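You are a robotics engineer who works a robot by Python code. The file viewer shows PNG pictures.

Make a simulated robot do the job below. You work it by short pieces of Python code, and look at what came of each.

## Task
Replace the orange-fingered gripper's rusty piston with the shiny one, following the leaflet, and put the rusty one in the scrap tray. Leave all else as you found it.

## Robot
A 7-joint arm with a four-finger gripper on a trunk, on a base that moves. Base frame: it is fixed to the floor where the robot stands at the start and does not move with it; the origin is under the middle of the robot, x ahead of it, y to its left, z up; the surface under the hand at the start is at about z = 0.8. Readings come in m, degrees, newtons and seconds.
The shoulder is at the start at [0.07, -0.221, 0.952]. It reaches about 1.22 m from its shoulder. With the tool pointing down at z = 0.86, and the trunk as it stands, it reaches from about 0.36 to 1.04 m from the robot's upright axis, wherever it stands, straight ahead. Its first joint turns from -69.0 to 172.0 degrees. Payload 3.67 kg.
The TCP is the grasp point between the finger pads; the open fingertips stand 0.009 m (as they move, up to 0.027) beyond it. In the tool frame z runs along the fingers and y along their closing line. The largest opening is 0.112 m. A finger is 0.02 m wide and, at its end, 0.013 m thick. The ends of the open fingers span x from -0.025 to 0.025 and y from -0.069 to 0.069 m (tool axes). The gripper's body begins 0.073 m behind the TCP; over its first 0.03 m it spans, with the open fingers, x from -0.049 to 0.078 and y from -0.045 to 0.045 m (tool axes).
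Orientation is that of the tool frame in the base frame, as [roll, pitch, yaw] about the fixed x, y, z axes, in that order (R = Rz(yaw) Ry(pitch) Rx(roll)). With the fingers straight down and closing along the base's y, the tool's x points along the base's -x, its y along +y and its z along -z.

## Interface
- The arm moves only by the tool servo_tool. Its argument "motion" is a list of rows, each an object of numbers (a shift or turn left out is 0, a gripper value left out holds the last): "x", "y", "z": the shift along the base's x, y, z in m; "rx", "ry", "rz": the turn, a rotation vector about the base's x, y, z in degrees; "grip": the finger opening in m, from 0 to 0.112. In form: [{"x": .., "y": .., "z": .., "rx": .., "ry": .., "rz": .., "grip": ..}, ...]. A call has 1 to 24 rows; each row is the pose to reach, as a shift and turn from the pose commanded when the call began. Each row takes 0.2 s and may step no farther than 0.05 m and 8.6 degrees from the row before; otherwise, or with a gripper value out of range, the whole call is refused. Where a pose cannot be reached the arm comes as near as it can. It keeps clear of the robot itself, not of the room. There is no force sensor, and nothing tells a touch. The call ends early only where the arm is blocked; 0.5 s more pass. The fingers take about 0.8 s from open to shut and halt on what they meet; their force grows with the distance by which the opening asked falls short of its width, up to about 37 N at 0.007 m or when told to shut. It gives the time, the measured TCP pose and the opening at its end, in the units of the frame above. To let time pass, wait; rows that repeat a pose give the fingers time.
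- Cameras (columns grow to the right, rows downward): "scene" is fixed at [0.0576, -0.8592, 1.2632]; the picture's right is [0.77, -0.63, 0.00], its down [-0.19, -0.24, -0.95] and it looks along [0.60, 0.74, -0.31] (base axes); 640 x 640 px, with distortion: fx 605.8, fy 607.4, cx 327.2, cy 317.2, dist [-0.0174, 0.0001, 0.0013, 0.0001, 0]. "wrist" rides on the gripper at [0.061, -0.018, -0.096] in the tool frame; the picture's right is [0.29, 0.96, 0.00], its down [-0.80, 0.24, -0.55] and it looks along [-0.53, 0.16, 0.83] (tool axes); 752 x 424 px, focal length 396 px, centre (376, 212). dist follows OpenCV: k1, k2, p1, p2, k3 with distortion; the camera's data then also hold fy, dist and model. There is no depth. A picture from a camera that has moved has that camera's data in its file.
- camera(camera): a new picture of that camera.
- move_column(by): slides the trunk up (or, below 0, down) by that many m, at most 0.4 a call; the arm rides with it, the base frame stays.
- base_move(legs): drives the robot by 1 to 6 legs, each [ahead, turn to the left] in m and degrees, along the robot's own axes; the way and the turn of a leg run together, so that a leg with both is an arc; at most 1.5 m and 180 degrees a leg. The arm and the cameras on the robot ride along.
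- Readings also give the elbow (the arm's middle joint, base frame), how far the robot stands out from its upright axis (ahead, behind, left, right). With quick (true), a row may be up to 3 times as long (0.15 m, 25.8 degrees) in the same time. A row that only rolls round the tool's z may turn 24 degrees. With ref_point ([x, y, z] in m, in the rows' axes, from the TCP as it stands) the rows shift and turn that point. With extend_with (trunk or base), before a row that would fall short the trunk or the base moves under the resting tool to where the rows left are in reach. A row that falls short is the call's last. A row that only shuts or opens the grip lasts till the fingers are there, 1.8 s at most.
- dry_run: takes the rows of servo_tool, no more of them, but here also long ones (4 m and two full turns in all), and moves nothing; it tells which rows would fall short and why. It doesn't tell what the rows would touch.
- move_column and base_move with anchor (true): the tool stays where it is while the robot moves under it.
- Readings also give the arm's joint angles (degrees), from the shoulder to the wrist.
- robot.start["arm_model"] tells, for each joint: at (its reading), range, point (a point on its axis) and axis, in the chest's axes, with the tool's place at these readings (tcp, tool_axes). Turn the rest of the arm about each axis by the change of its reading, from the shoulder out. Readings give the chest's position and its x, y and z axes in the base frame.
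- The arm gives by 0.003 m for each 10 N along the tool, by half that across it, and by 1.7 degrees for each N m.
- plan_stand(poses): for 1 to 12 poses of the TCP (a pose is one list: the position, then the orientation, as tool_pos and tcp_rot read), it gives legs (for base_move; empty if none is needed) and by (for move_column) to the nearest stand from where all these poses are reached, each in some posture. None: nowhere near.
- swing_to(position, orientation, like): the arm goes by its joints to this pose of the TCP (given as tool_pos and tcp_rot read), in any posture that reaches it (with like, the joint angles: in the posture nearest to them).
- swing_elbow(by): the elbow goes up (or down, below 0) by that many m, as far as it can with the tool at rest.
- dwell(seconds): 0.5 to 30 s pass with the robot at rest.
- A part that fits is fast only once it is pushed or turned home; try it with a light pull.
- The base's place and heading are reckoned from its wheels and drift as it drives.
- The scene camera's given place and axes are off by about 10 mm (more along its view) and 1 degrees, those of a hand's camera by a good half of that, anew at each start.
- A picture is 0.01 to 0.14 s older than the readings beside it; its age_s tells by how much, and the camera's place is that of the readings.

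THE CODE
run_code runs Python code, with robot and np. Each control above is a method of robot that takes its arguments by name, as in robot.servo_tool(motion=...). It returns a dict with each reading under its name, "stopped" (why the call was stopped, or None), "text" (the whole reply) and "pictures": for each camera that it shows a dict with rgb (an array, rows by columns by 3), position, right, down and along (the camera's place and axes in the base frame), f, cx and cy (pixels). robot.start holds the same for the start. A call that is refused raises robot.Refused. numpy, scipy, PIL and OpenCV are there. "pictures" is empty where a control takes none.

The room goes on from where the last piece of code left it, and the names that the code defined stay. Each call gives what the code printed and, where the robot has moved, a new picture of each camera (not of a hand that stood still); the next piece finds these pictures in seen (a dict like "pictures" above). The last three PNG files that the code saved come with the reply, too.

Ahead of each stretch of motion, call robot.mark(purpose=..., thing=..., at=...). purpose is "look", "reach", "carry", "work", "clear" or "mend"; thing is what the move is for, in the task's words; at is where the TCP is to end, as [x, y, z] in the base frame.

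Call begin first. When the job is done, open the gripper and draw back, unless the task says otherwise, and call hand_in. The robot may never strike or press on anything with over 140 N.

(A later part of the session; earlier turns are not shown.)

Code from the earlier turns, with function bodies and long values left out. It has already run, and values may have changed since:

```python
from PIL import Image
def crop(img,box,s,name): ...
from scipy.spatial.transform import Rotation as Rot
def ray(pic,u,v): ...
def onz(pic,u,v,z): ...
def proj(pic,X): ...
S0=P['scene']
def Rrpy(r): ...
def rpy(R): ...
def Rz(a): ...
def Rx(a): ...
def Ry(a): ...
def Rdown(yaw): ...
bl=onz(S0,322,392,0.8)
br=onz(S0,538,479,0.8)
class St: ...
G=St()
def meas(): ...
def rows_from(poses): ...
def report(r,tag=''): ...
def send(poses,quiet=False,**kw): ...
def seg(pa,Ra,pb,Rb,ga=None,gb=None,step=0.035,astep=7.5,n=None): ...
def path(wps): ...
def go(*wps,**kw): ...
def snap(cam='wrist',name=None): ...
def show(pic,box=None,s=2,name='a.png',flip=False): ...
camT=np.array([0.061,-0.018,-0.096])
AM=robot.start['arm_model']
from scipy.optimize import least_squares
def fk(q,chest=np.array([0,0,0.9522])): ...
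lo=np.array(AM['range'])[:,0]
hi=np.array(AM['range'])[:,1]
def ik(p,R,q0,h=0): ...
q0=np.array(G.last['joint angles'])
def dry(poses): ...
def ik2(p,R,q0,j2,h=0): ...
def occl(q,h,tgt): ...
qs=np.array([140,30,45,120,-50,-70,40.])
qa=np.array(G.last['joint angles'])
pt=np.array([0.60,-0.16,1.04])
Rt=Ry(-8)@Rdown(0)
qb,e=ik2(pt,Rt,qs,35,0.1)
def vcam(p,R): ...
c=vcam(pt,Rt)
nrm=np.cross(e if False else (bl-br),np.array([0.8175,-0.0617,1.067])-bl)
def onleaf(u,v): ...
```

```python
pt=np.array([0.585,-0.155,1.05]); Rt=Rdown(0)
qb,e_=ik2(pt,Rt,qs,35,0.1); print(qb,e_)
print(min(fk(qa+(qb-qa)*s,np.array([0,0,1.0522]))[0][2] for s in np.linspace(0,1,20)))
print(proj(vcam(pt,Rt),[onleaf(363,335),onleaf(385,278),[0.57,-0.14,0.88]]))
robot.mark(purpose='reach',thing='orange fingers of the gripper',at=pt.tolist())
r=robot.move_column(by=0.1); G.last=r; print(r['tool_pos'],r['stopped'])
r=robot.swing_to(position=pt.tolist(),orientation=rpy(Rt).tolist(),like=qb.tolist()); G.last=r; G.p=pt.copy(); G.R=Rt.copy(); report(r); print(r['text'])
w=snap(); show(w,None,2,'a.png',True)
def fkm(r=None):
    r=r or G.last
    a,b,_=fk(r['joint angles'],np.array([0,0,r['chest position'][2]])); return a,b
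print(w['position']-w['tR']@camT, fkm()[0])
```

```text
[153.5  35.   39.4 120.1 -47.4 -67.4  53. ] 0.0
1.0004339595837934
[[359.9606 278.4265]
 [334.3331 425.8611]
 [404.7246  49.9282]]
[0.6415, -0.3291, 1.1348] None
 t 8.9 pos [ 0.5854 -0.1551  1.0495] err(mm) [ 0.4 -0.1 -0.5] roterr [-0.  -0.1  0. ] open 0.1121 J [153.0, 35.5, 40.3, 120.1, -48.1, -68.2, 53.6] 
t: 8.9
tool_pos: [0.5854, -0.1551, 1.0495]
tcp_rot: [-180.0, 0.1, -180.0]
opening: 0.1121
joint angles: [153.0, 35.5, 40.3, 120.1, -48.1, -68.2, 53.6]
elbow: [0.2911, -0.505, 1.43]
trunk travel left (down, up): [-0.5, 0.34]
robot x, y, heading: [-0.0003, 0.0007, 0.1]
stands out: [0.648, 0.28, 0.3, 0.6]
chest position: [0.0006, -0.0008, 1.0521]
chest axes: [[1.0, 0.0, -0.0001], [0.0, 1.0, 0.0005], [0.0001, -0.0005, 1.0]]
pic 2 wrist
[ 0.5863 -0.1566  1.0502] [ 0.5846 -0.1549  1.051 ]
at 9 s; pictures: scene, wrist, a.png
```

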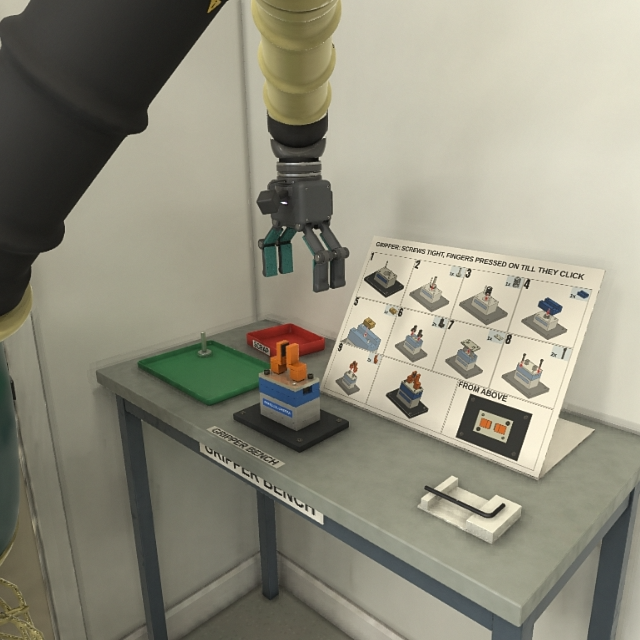

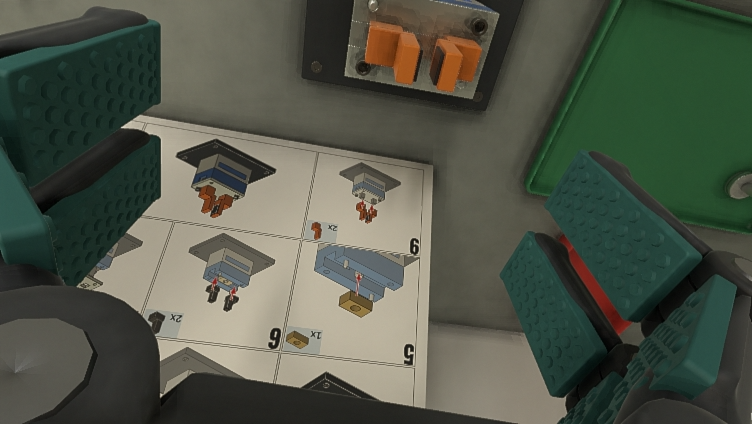

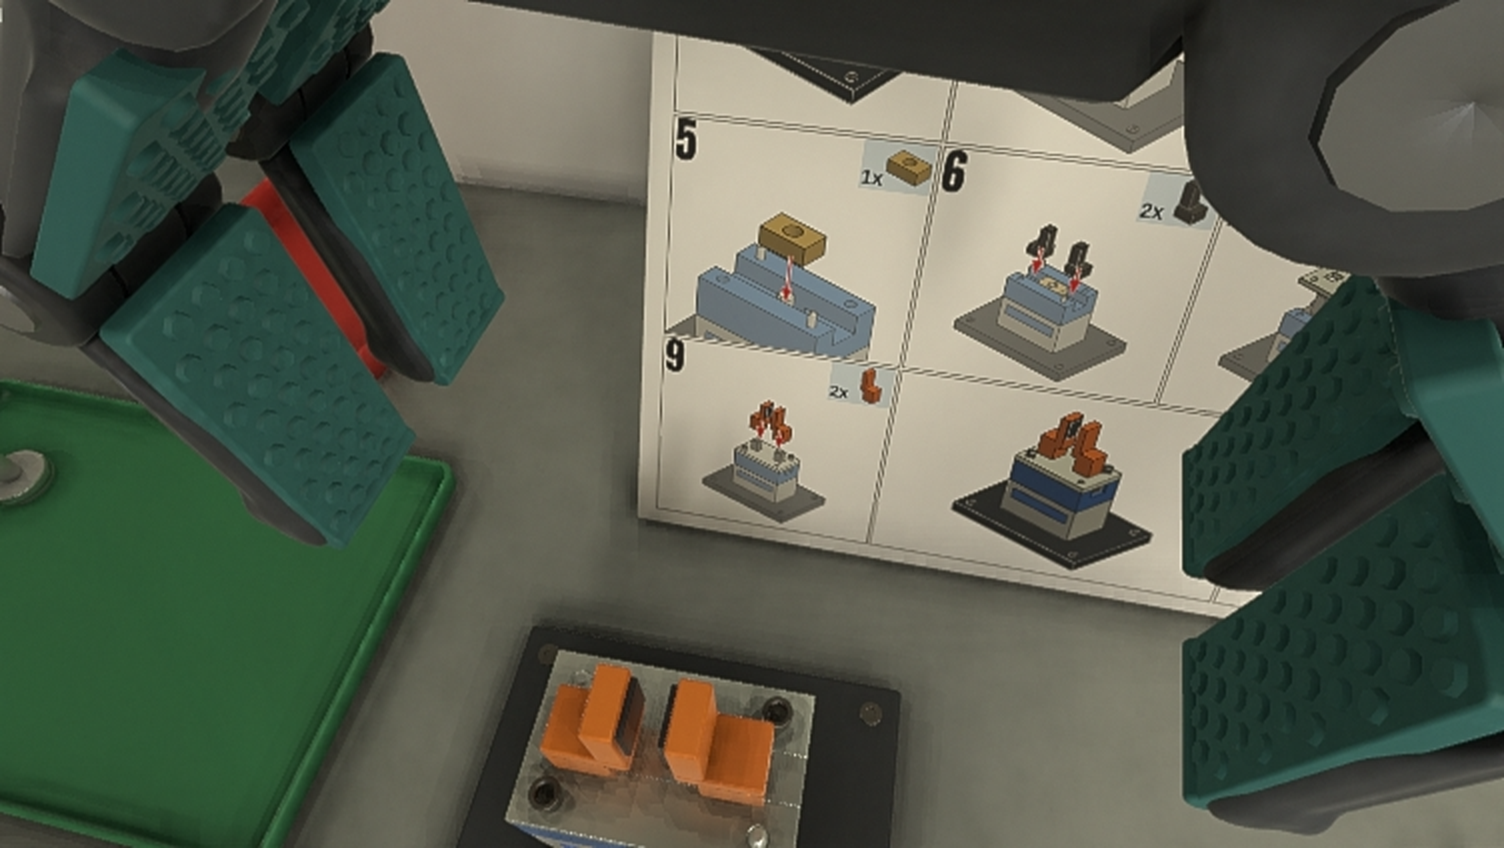

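```python
from PIL import ImageDraw
def zoom(pic,box,s,name='a.png',pts=None,lines=None,grid=10,gain=1.0,gamma=1.0):
    a=np.asarray(pic['rgb']).astype(float)/255
    a=np.clip((a**gamma)*gain,0,1)*255
    im=Image.fromarray(a.astype(np.uint8)).crop(box)
    im=im.resize((int(im.width*s),int(im.height*s)),Image.BICUBIC); d=ImageDraw.Draw(im)
    tf=lambda u,v:((u+0.5-box[0])*s,(v+0.5-box[1])*s)
    if grid:
        for u in range((box[0]//grid+1)*grid,box[2],grid):
            x,_=tf(u,0); d.line([(x,0),(x,8)],fill=(255,255,0)); d.text((x-8,9),str(u),fill=(255,255,0))
        for v in range((box[1]//grid+1)*grid,box[3],grid):
            _,y=tf(0,v); d.line([(0,y),(8,y)],fill=(255,255,0)); d.text((10,y-5),str(v),fill=(255,255,0))
    if pts is not None:
        for u,v in pts:
            x,y=tf(u,v); d.line([(x-5,y),(x+5,y)],fill=(255,0,255)); d.line([(x,y-5),(x,y+5)],fill=(255,0,255))
    if lines is not None:
        for L in lines: d.line([tf(*p) for p in L],fill=(0,255,255))
    im.save(name)
zoom(w,(295,0,525,120),6,'a.png',gamma=0.8)
show(w,(280,230,430,370),7,'b.png',True)
s=snap('scene'); zoom(s,(225,330,360,460),8,'c.png')
```

```text
pic 3 scene
at 9 s; pictures: a.png, b.png, c.png
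```

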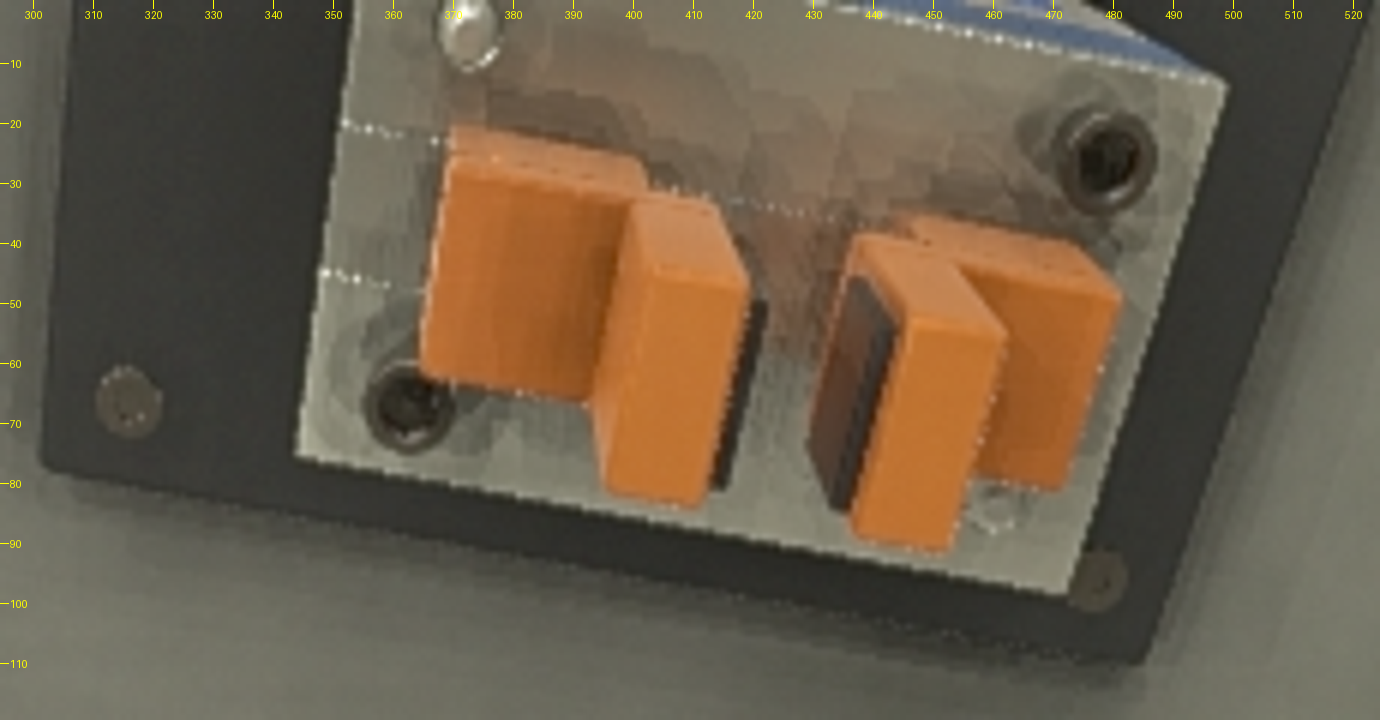

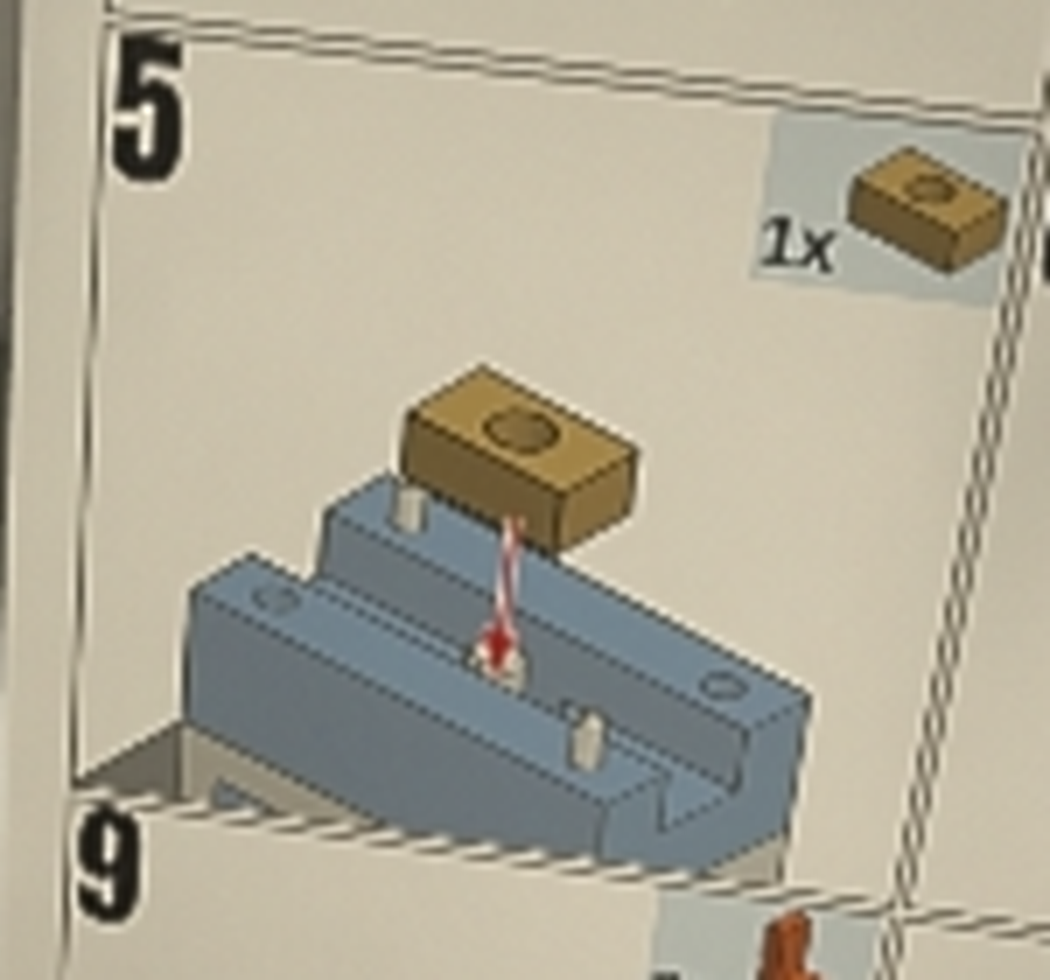

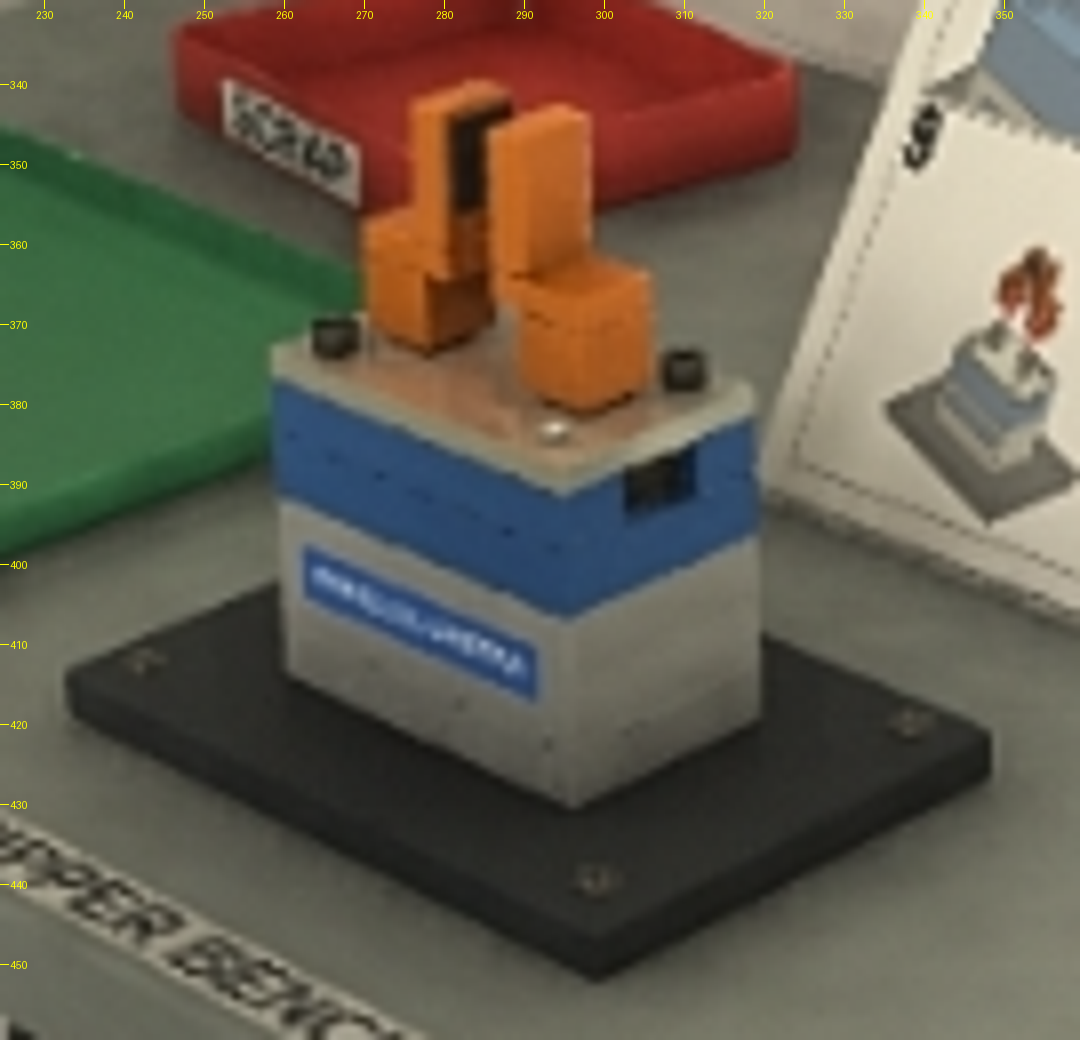

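```python
w=G.pics[2]
zoom(w,(0,0,200,300),4,'a.png',gamma=0.6,grid=20)
zoom(w,(485,135,725,410),4.5,'b.png',gamma=0.6,grid=20)
zoom(S0,(500,230,640,345),8,'c.png',gamma=0.8)
```

```text
at 9 s; pictures: a.png, b.png, c.png
```

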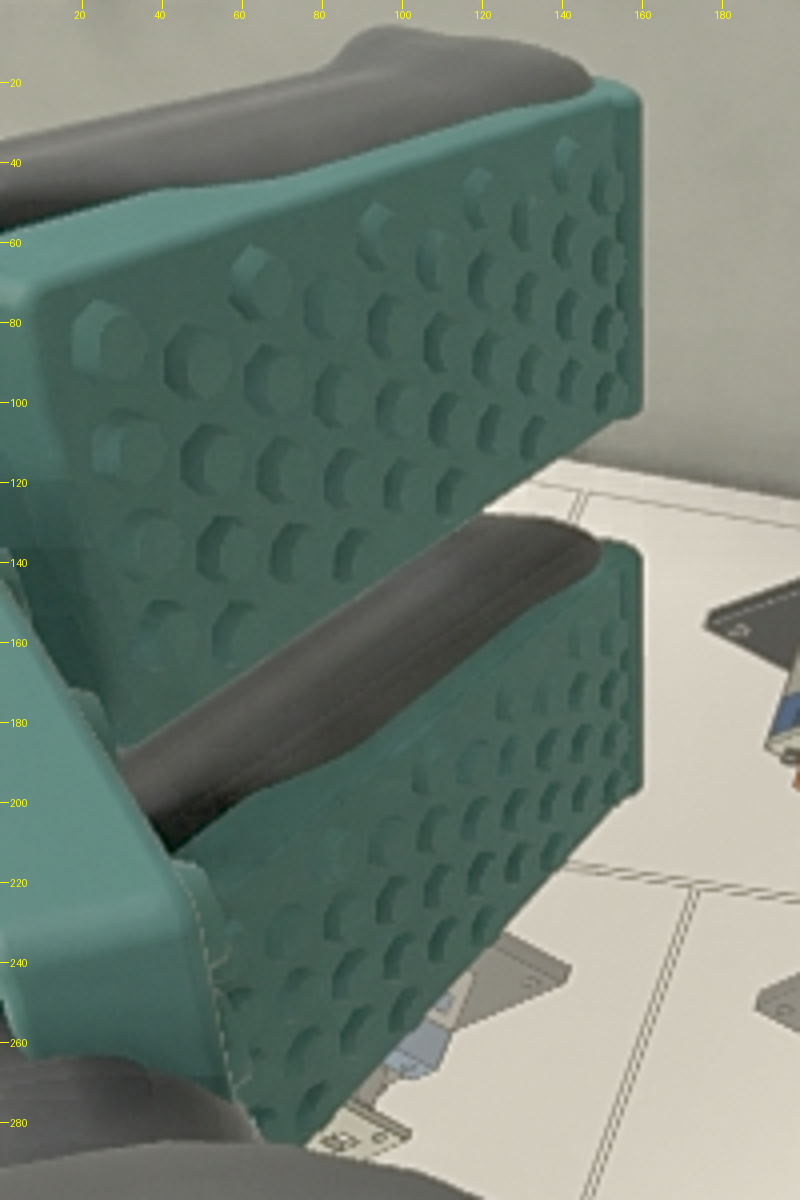

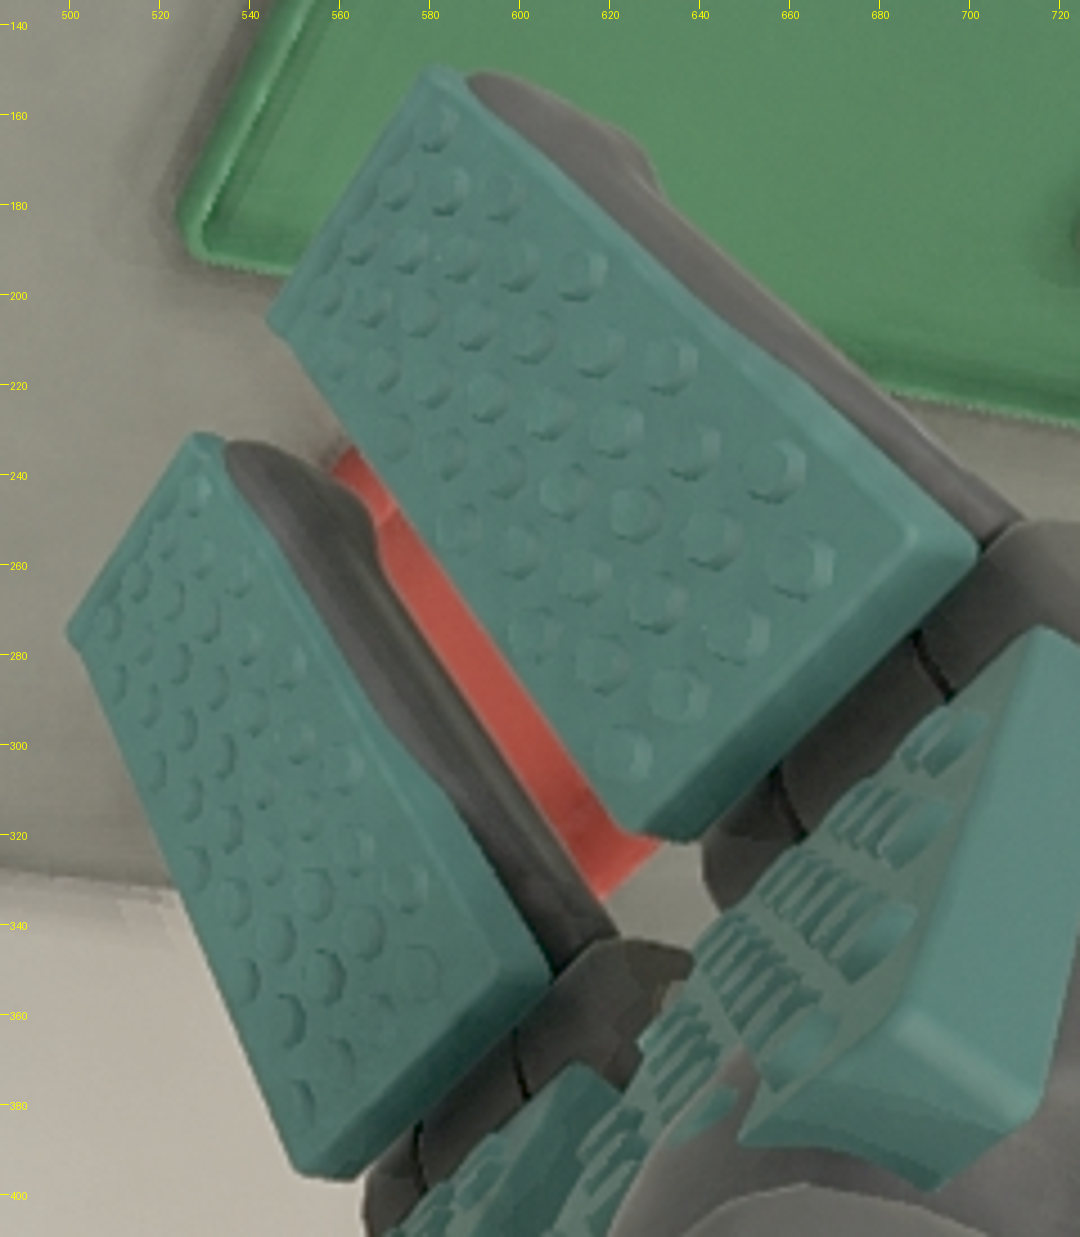

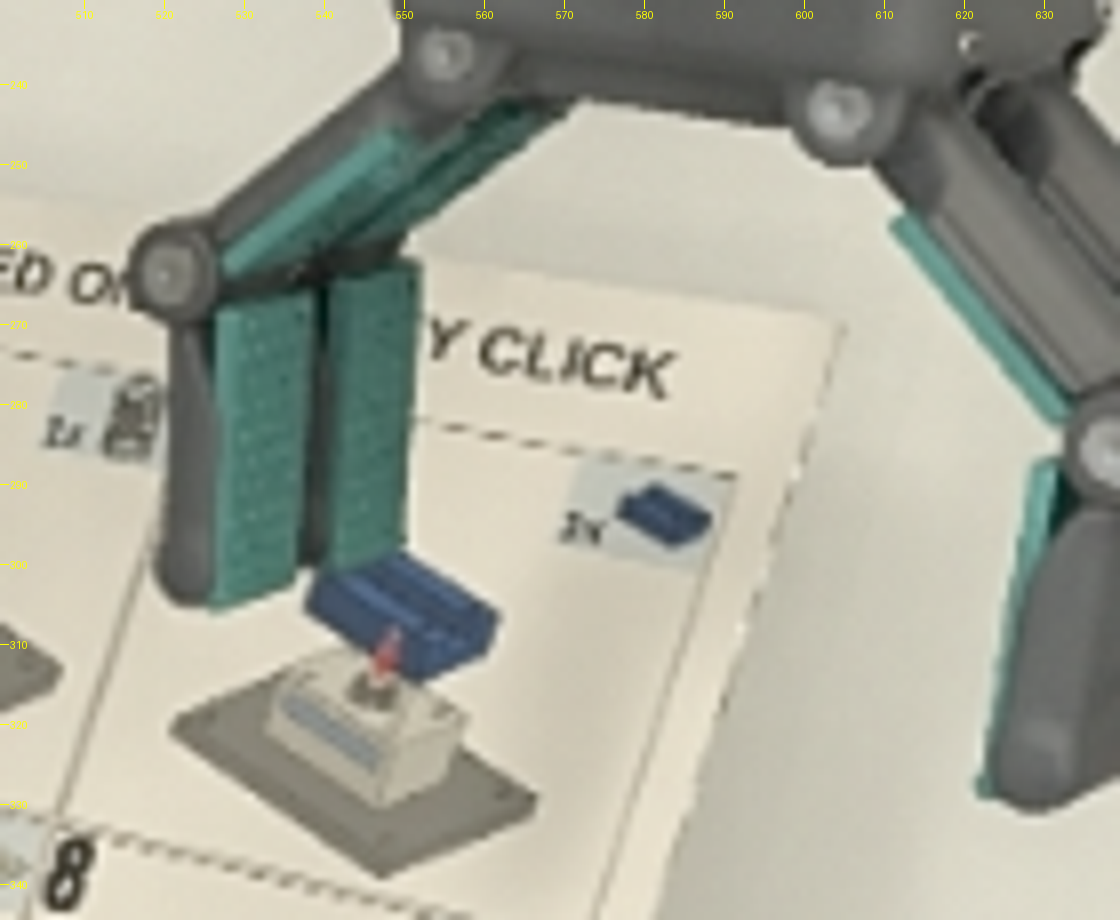

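```python
Cn=np.array([[0.2902,0.957,0],[-0.7965,0.2413,-0.5544],[-0.5305,0.1613,0.8322]]).T
U,_,Vt=np.linalg.svd(Cn); Cn=U@Vt
def pj(C,t,X,f=395.6):
    c=(np.atleast_2d(X)-t)@C
    return np.c_[376+f*c[:,0]/c[:,2],212+f*c[:,1]/c[:,2]]
padobs=np.array([(160,22.5),(160.2,103),(160,135.5),(160,197),(579,148.5),(543.3,205.5),(527.7,230.5),(499,275),(687,254),(622,319),(595,349),(550.5,394.5),(8,73)])
def padpts(a,b,zb,yt,yb,zt=0.009):
    return np.array([(b,-yt,zt),(a,-yt,zt),(-a,-yt,zt),(-b,-yt,zt),(b,yt,zt),(a,yt,zt),(-a,yt,zt),(-b,yt,zt),(b,yb,zb),(a,yb,zb),(-a,yb,zb),(-b,yb,zb),(b,-yb,zb)])
def f(x):
    C=Rot.from_rotvec(x[:3]).as_matrix()@Cn
    return np.r_[(pj(C,x[3:6],padpts(x[6],x[7],x[8],0.056,x[9]))-padobs).ravel()]
s=least_squares(f,np.r_[0,0,0,camT,0.005,0.025,-0.03,0.056]); print(np.degrees(s.x[:3]),s.x[3:],np.round(s.fun,1))
J=s.jac; print(np.sqrt(np.diag(np.linalg.inv(J.T@J)))*0.5)
```

```text
[-0.6165 -0.5033 -0.0097] [ 0.0538 -0.0133 -0.0919  0.005   0.0247 -0.0351  0.0575] [-0.3  0.3 -0.2 -0.3  0.1  1.4  0.3 -1.2  0.5  1.  -0.2  0.3 -0.6  0.  -0.1 -1.   0.5 -1.1  0.2  1.2  0.1 -0.9 -0.7  0.4  0.1 -0. ]
[0.002  0.0021 0.0012 0.0002 0.0003 0.0002 0.0001 0.0001 0.0002 0.0001]
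at 9 s; pictures: none, as the robot has not moved
```

```python
HE=dict(C=Rot.from_rotvec(s.x[:3]).as_matrix()@Cn,t=s.x[3:6].copy())
def wc(pic,he=None,p=None,R=None):
    he=he or HE
    p=pic.get('bp',pic.get('cp',pic['tp'])) if p is None else p; R=pic.get('bR',pic.get('cR',pic['tR'])) if R is None else R
    C=R@he['C']
    return dict(position=p+R@he['t'],right=C[:,0],down=C[:,1],along=C[:,2],f=395.6,cx=376,cy=212,rgb=pic.get('rgb'))
def tri(obs):
    A=np.zeros((3,3));b=np.zeros(3);rs=[]
    for c,(u,v) in obs:
        o,d=ray(c,u,v); M=np.eye(3)-np.outer(d,d); A+=M;b+=M@o
    X=np.linalg.solve(A,b)
    return X,[np.round(proj(c,X)[0]-np.array(uv),1) for c,uv in obs]
c2=wc(G.pics[2])
for n,a,b in (('screwA',(478.5,26),(266.3,370.3)),('screwB',(362.5,67),(310,374.3)),('dowel',(372.5,4.5),(293.8,383)),('cover FL',(499,13.5),(258.5,373)),('cover BR',(343.5,75.5),(318.8,378)),('bolt BR',(316,66.3),(338.3,419.7)),('plate BR',(301,77.5),(348.5,421.5)),('leafBL',(432.5,164.5),(322,392.5))):
    print(n,*tri([(c2,a),(S0,b)]))
```

```text
screwA [ 0.5535 -0.0955  0.8821] [array([-1.4,  1. ]), array([-0.6, -0.1])]
screwB [ 0.5963 -0.1559  0.8833] [array([-0.9,  0.8]), array([-0.5,  0.1])]
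dowel [ 0.5612 -0.1599  0.8797] [array([-1.3,  1.2]), array([-0.6,  0.1])]
cover FL [ 0.5444 -0.0854  0.8766] [array([-2.2,  1.5]), array([-0.9, -0.1])]
cover BR [ 0.6064 -0.1659  0.8776] [array([-0.6,  0.6]), array([-0.4,  0.1])]
bolt BR [ 0.6266 -0.1891  0.8067] [array([-1.3,  1.3]), array([-0.9,  0.3])]
plate BR [ 0.6399 -0.1993  0.8033] [array([-1. ,  1.1]), array([-0.7,  0.2])]
leafBL [ 0.6939 -0.0596  0.7877] [array([-3. ,  2.5]), array([-2. ,  0.5])]
at 9 s; pictures: none, as the robot has not moved
```

```python
A=dict(c=np.array([0.575,-0.1257,0]),yaw=6.7)
def aw(x,y,z): return A['c']+Rz(A['yaw'])@np.array([x/1000,y/1000,0])+np.array([0,0,z])
def wa(p):
    d=Rz(-A['yaw'])@(np.array(p)-A['c']); return np.array([d[0]*1000,d[1]*1000,p[2]])
robot.mark(purpose='reach',thing='left orange finger',at=aw(0,35,0.915).tolist())
go(dict(p=aw(8,18,1.0),R=Rdown(50)))
w=snap()
go(dict(p=aw(0,35,0.96),R=Rdown(96.7)))
w2=snap()
print(w['position']-w['tR']@camT,w2['position']-w2['tR']@camT,fkm()[0],G.p)
show(w,None,2,'a.png'); show(w2,None,2,'b.png')
```

```text
 t 10.8 pos [ 0.5808 -0.1074  0.9991] err(mm) [-0.  -0.5 -0.9] roterr [-0.1 -0.3 -0.2] open 0.1121 J [142.2, 35.5, 49.7, 122.1, -56.0, -67.6, 14.8] 
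pic 4 wrist
 t 12.6 pos [ 0.5704 -0.0924  0.9604] err(mm) [-0.5 -1.5  0.4] roterr [-0.1 -0.1  0. ] open 0.1121 J [133.7, 37.3, 56.2, 124.3, -63.3, -69.3, -24.9] 
pic 5 wrist
[ 0.5823 -0.1078  0.9998] [ 0.5717 -0.0928  0.9601] [ 0.5709 -0.0912  0.9613] [ 0.5709 -0.0909  0.96  ]
at 13 s; pictures: scene, wrist, a.png, b.png
```

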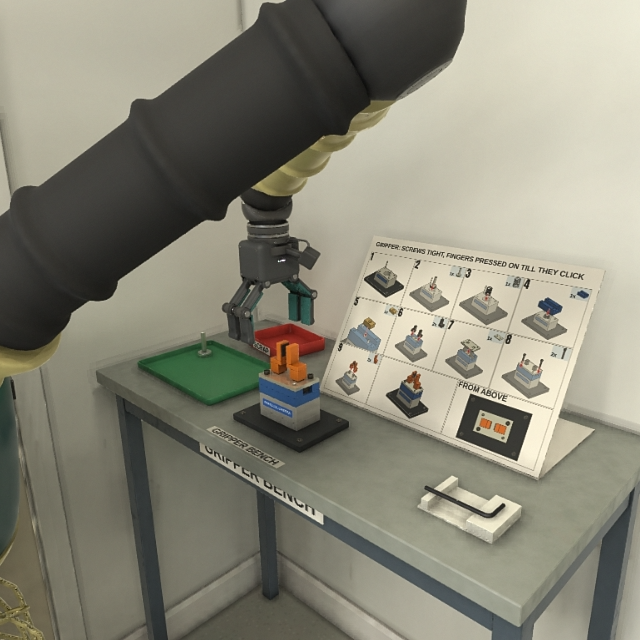

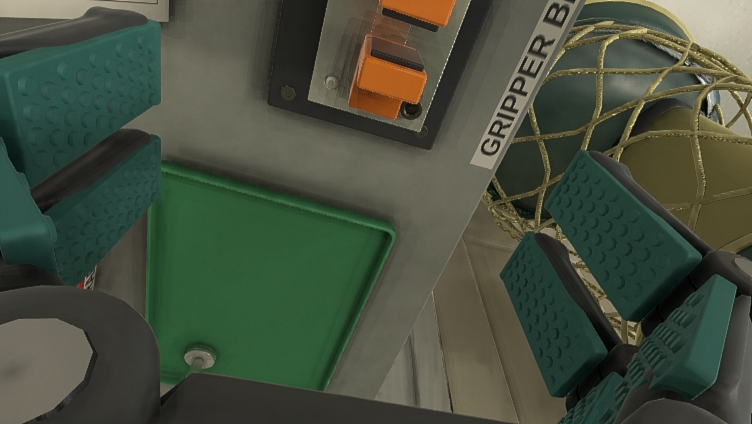

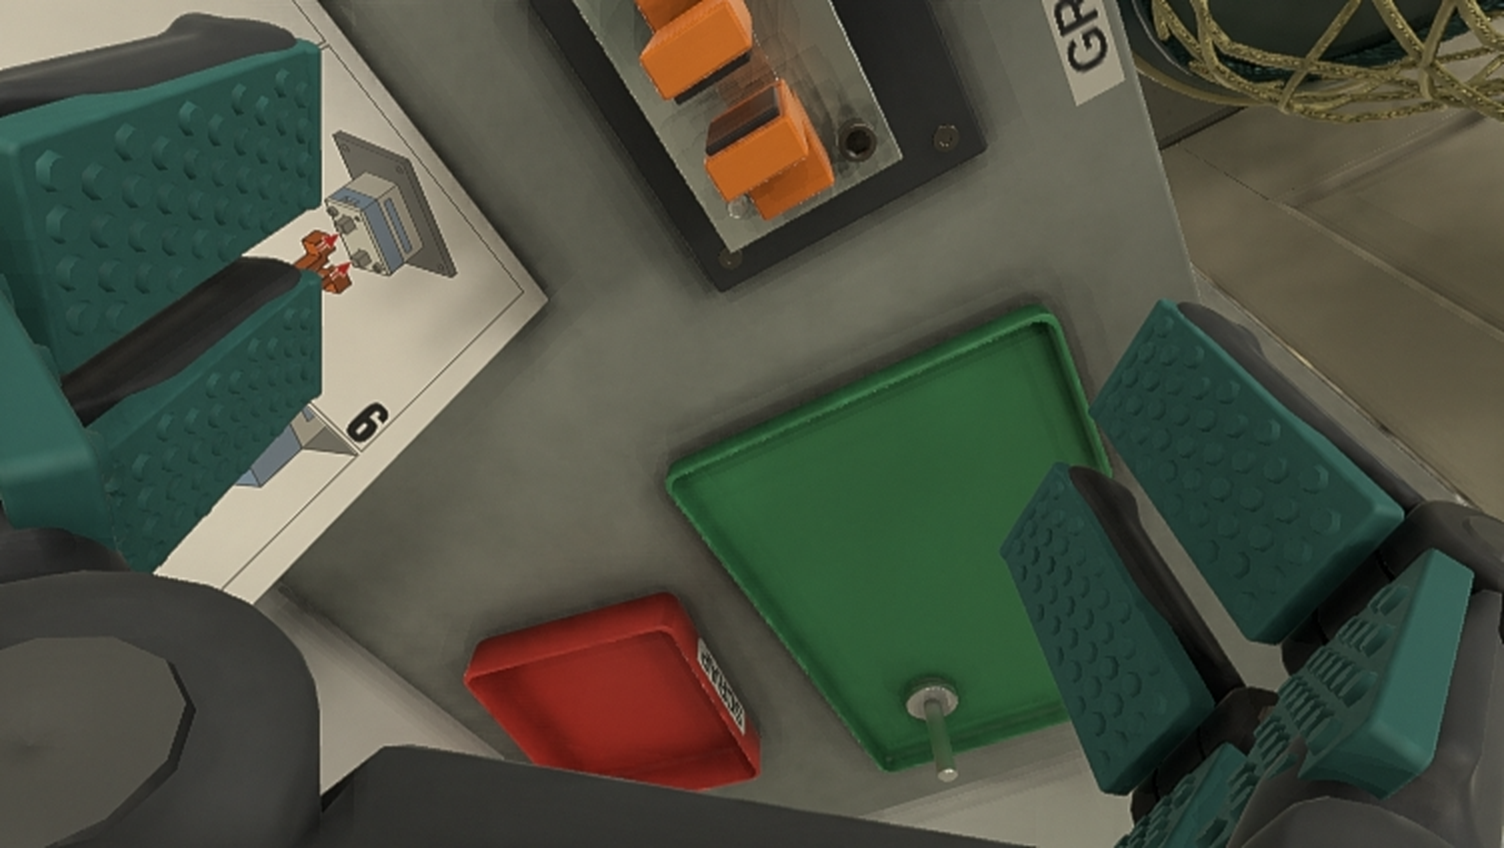

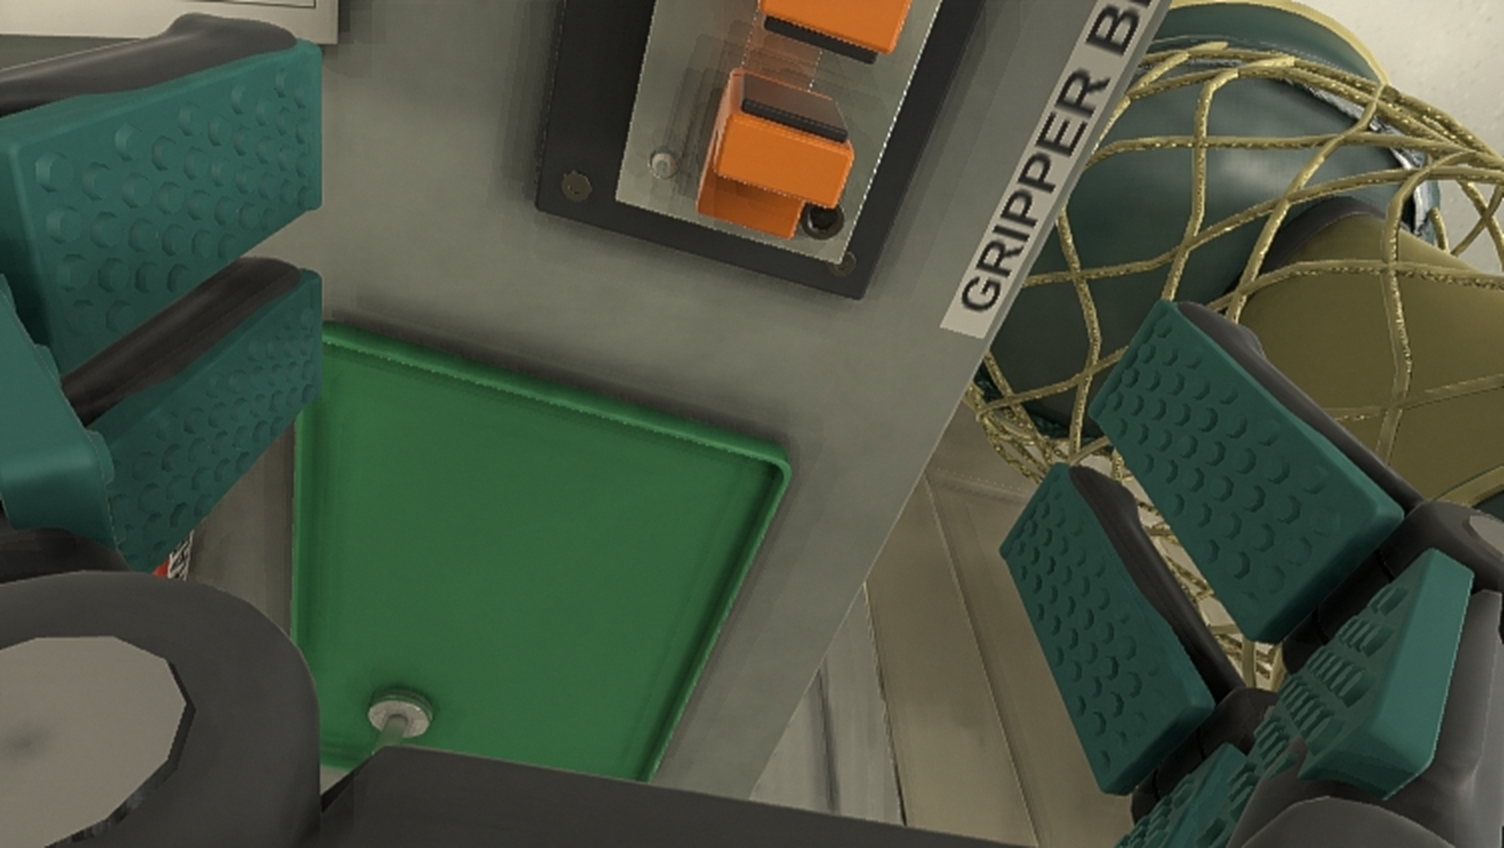

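```python
zoom(G.pics[4],(305,0,505,155),7,'a.png',gamma=0.7)
zoom(G.pics[5],(260,0,470,160),7,'b.png',gamma=0.7)
def multi(items,name='c.png',r=14,s=10,gamma=0.7,cols=5):
    tiles=[]
    for pic,(u,v) in items:
        u0,v0=int(round(u))-r,int(round(v))-r
        zoom(pic,(u0,v0,u0+2*r,v0+2*r),s,'_t.jpg',pts=[(u,v)],grid=5,gamma=gamma); tiles.append(Image.open('_t.jpg').copy())
    Wd=2*r*s; rows=(len(tiles)+cols-1)//cols
    im=Image.new('RGB',(min(cols,len(tiles))*(Wd+4),rows*(Wd+4)))
    for i,t in enumerate(tiles): im.paste(t,((i%cols)*(Wd+4),(i//cols)*(Wd+4)))
    im.save(name)
p2,p4,p5=G.pics[2],G.pics[4],G.pics[5]
multi([(p2,(432.5,164.5)),(p4,(274,149.5)),(p5,(169,21)),(S0,(322,392.5)),(p4,(474,387)),(S0,(203.3,332.5)),(p4,(538,52.5)),(p5,(470,163)),(p4,(562,43)),(p5,(489,168.5)),(S0,(206,430.5)),(S0,(213.5,426)),(p2,(420,173)),(p4,(262,146)),(p5,(157.5,3.5))])
```

```text
at 13 s; pictures: a.png, b.png, c.png
```

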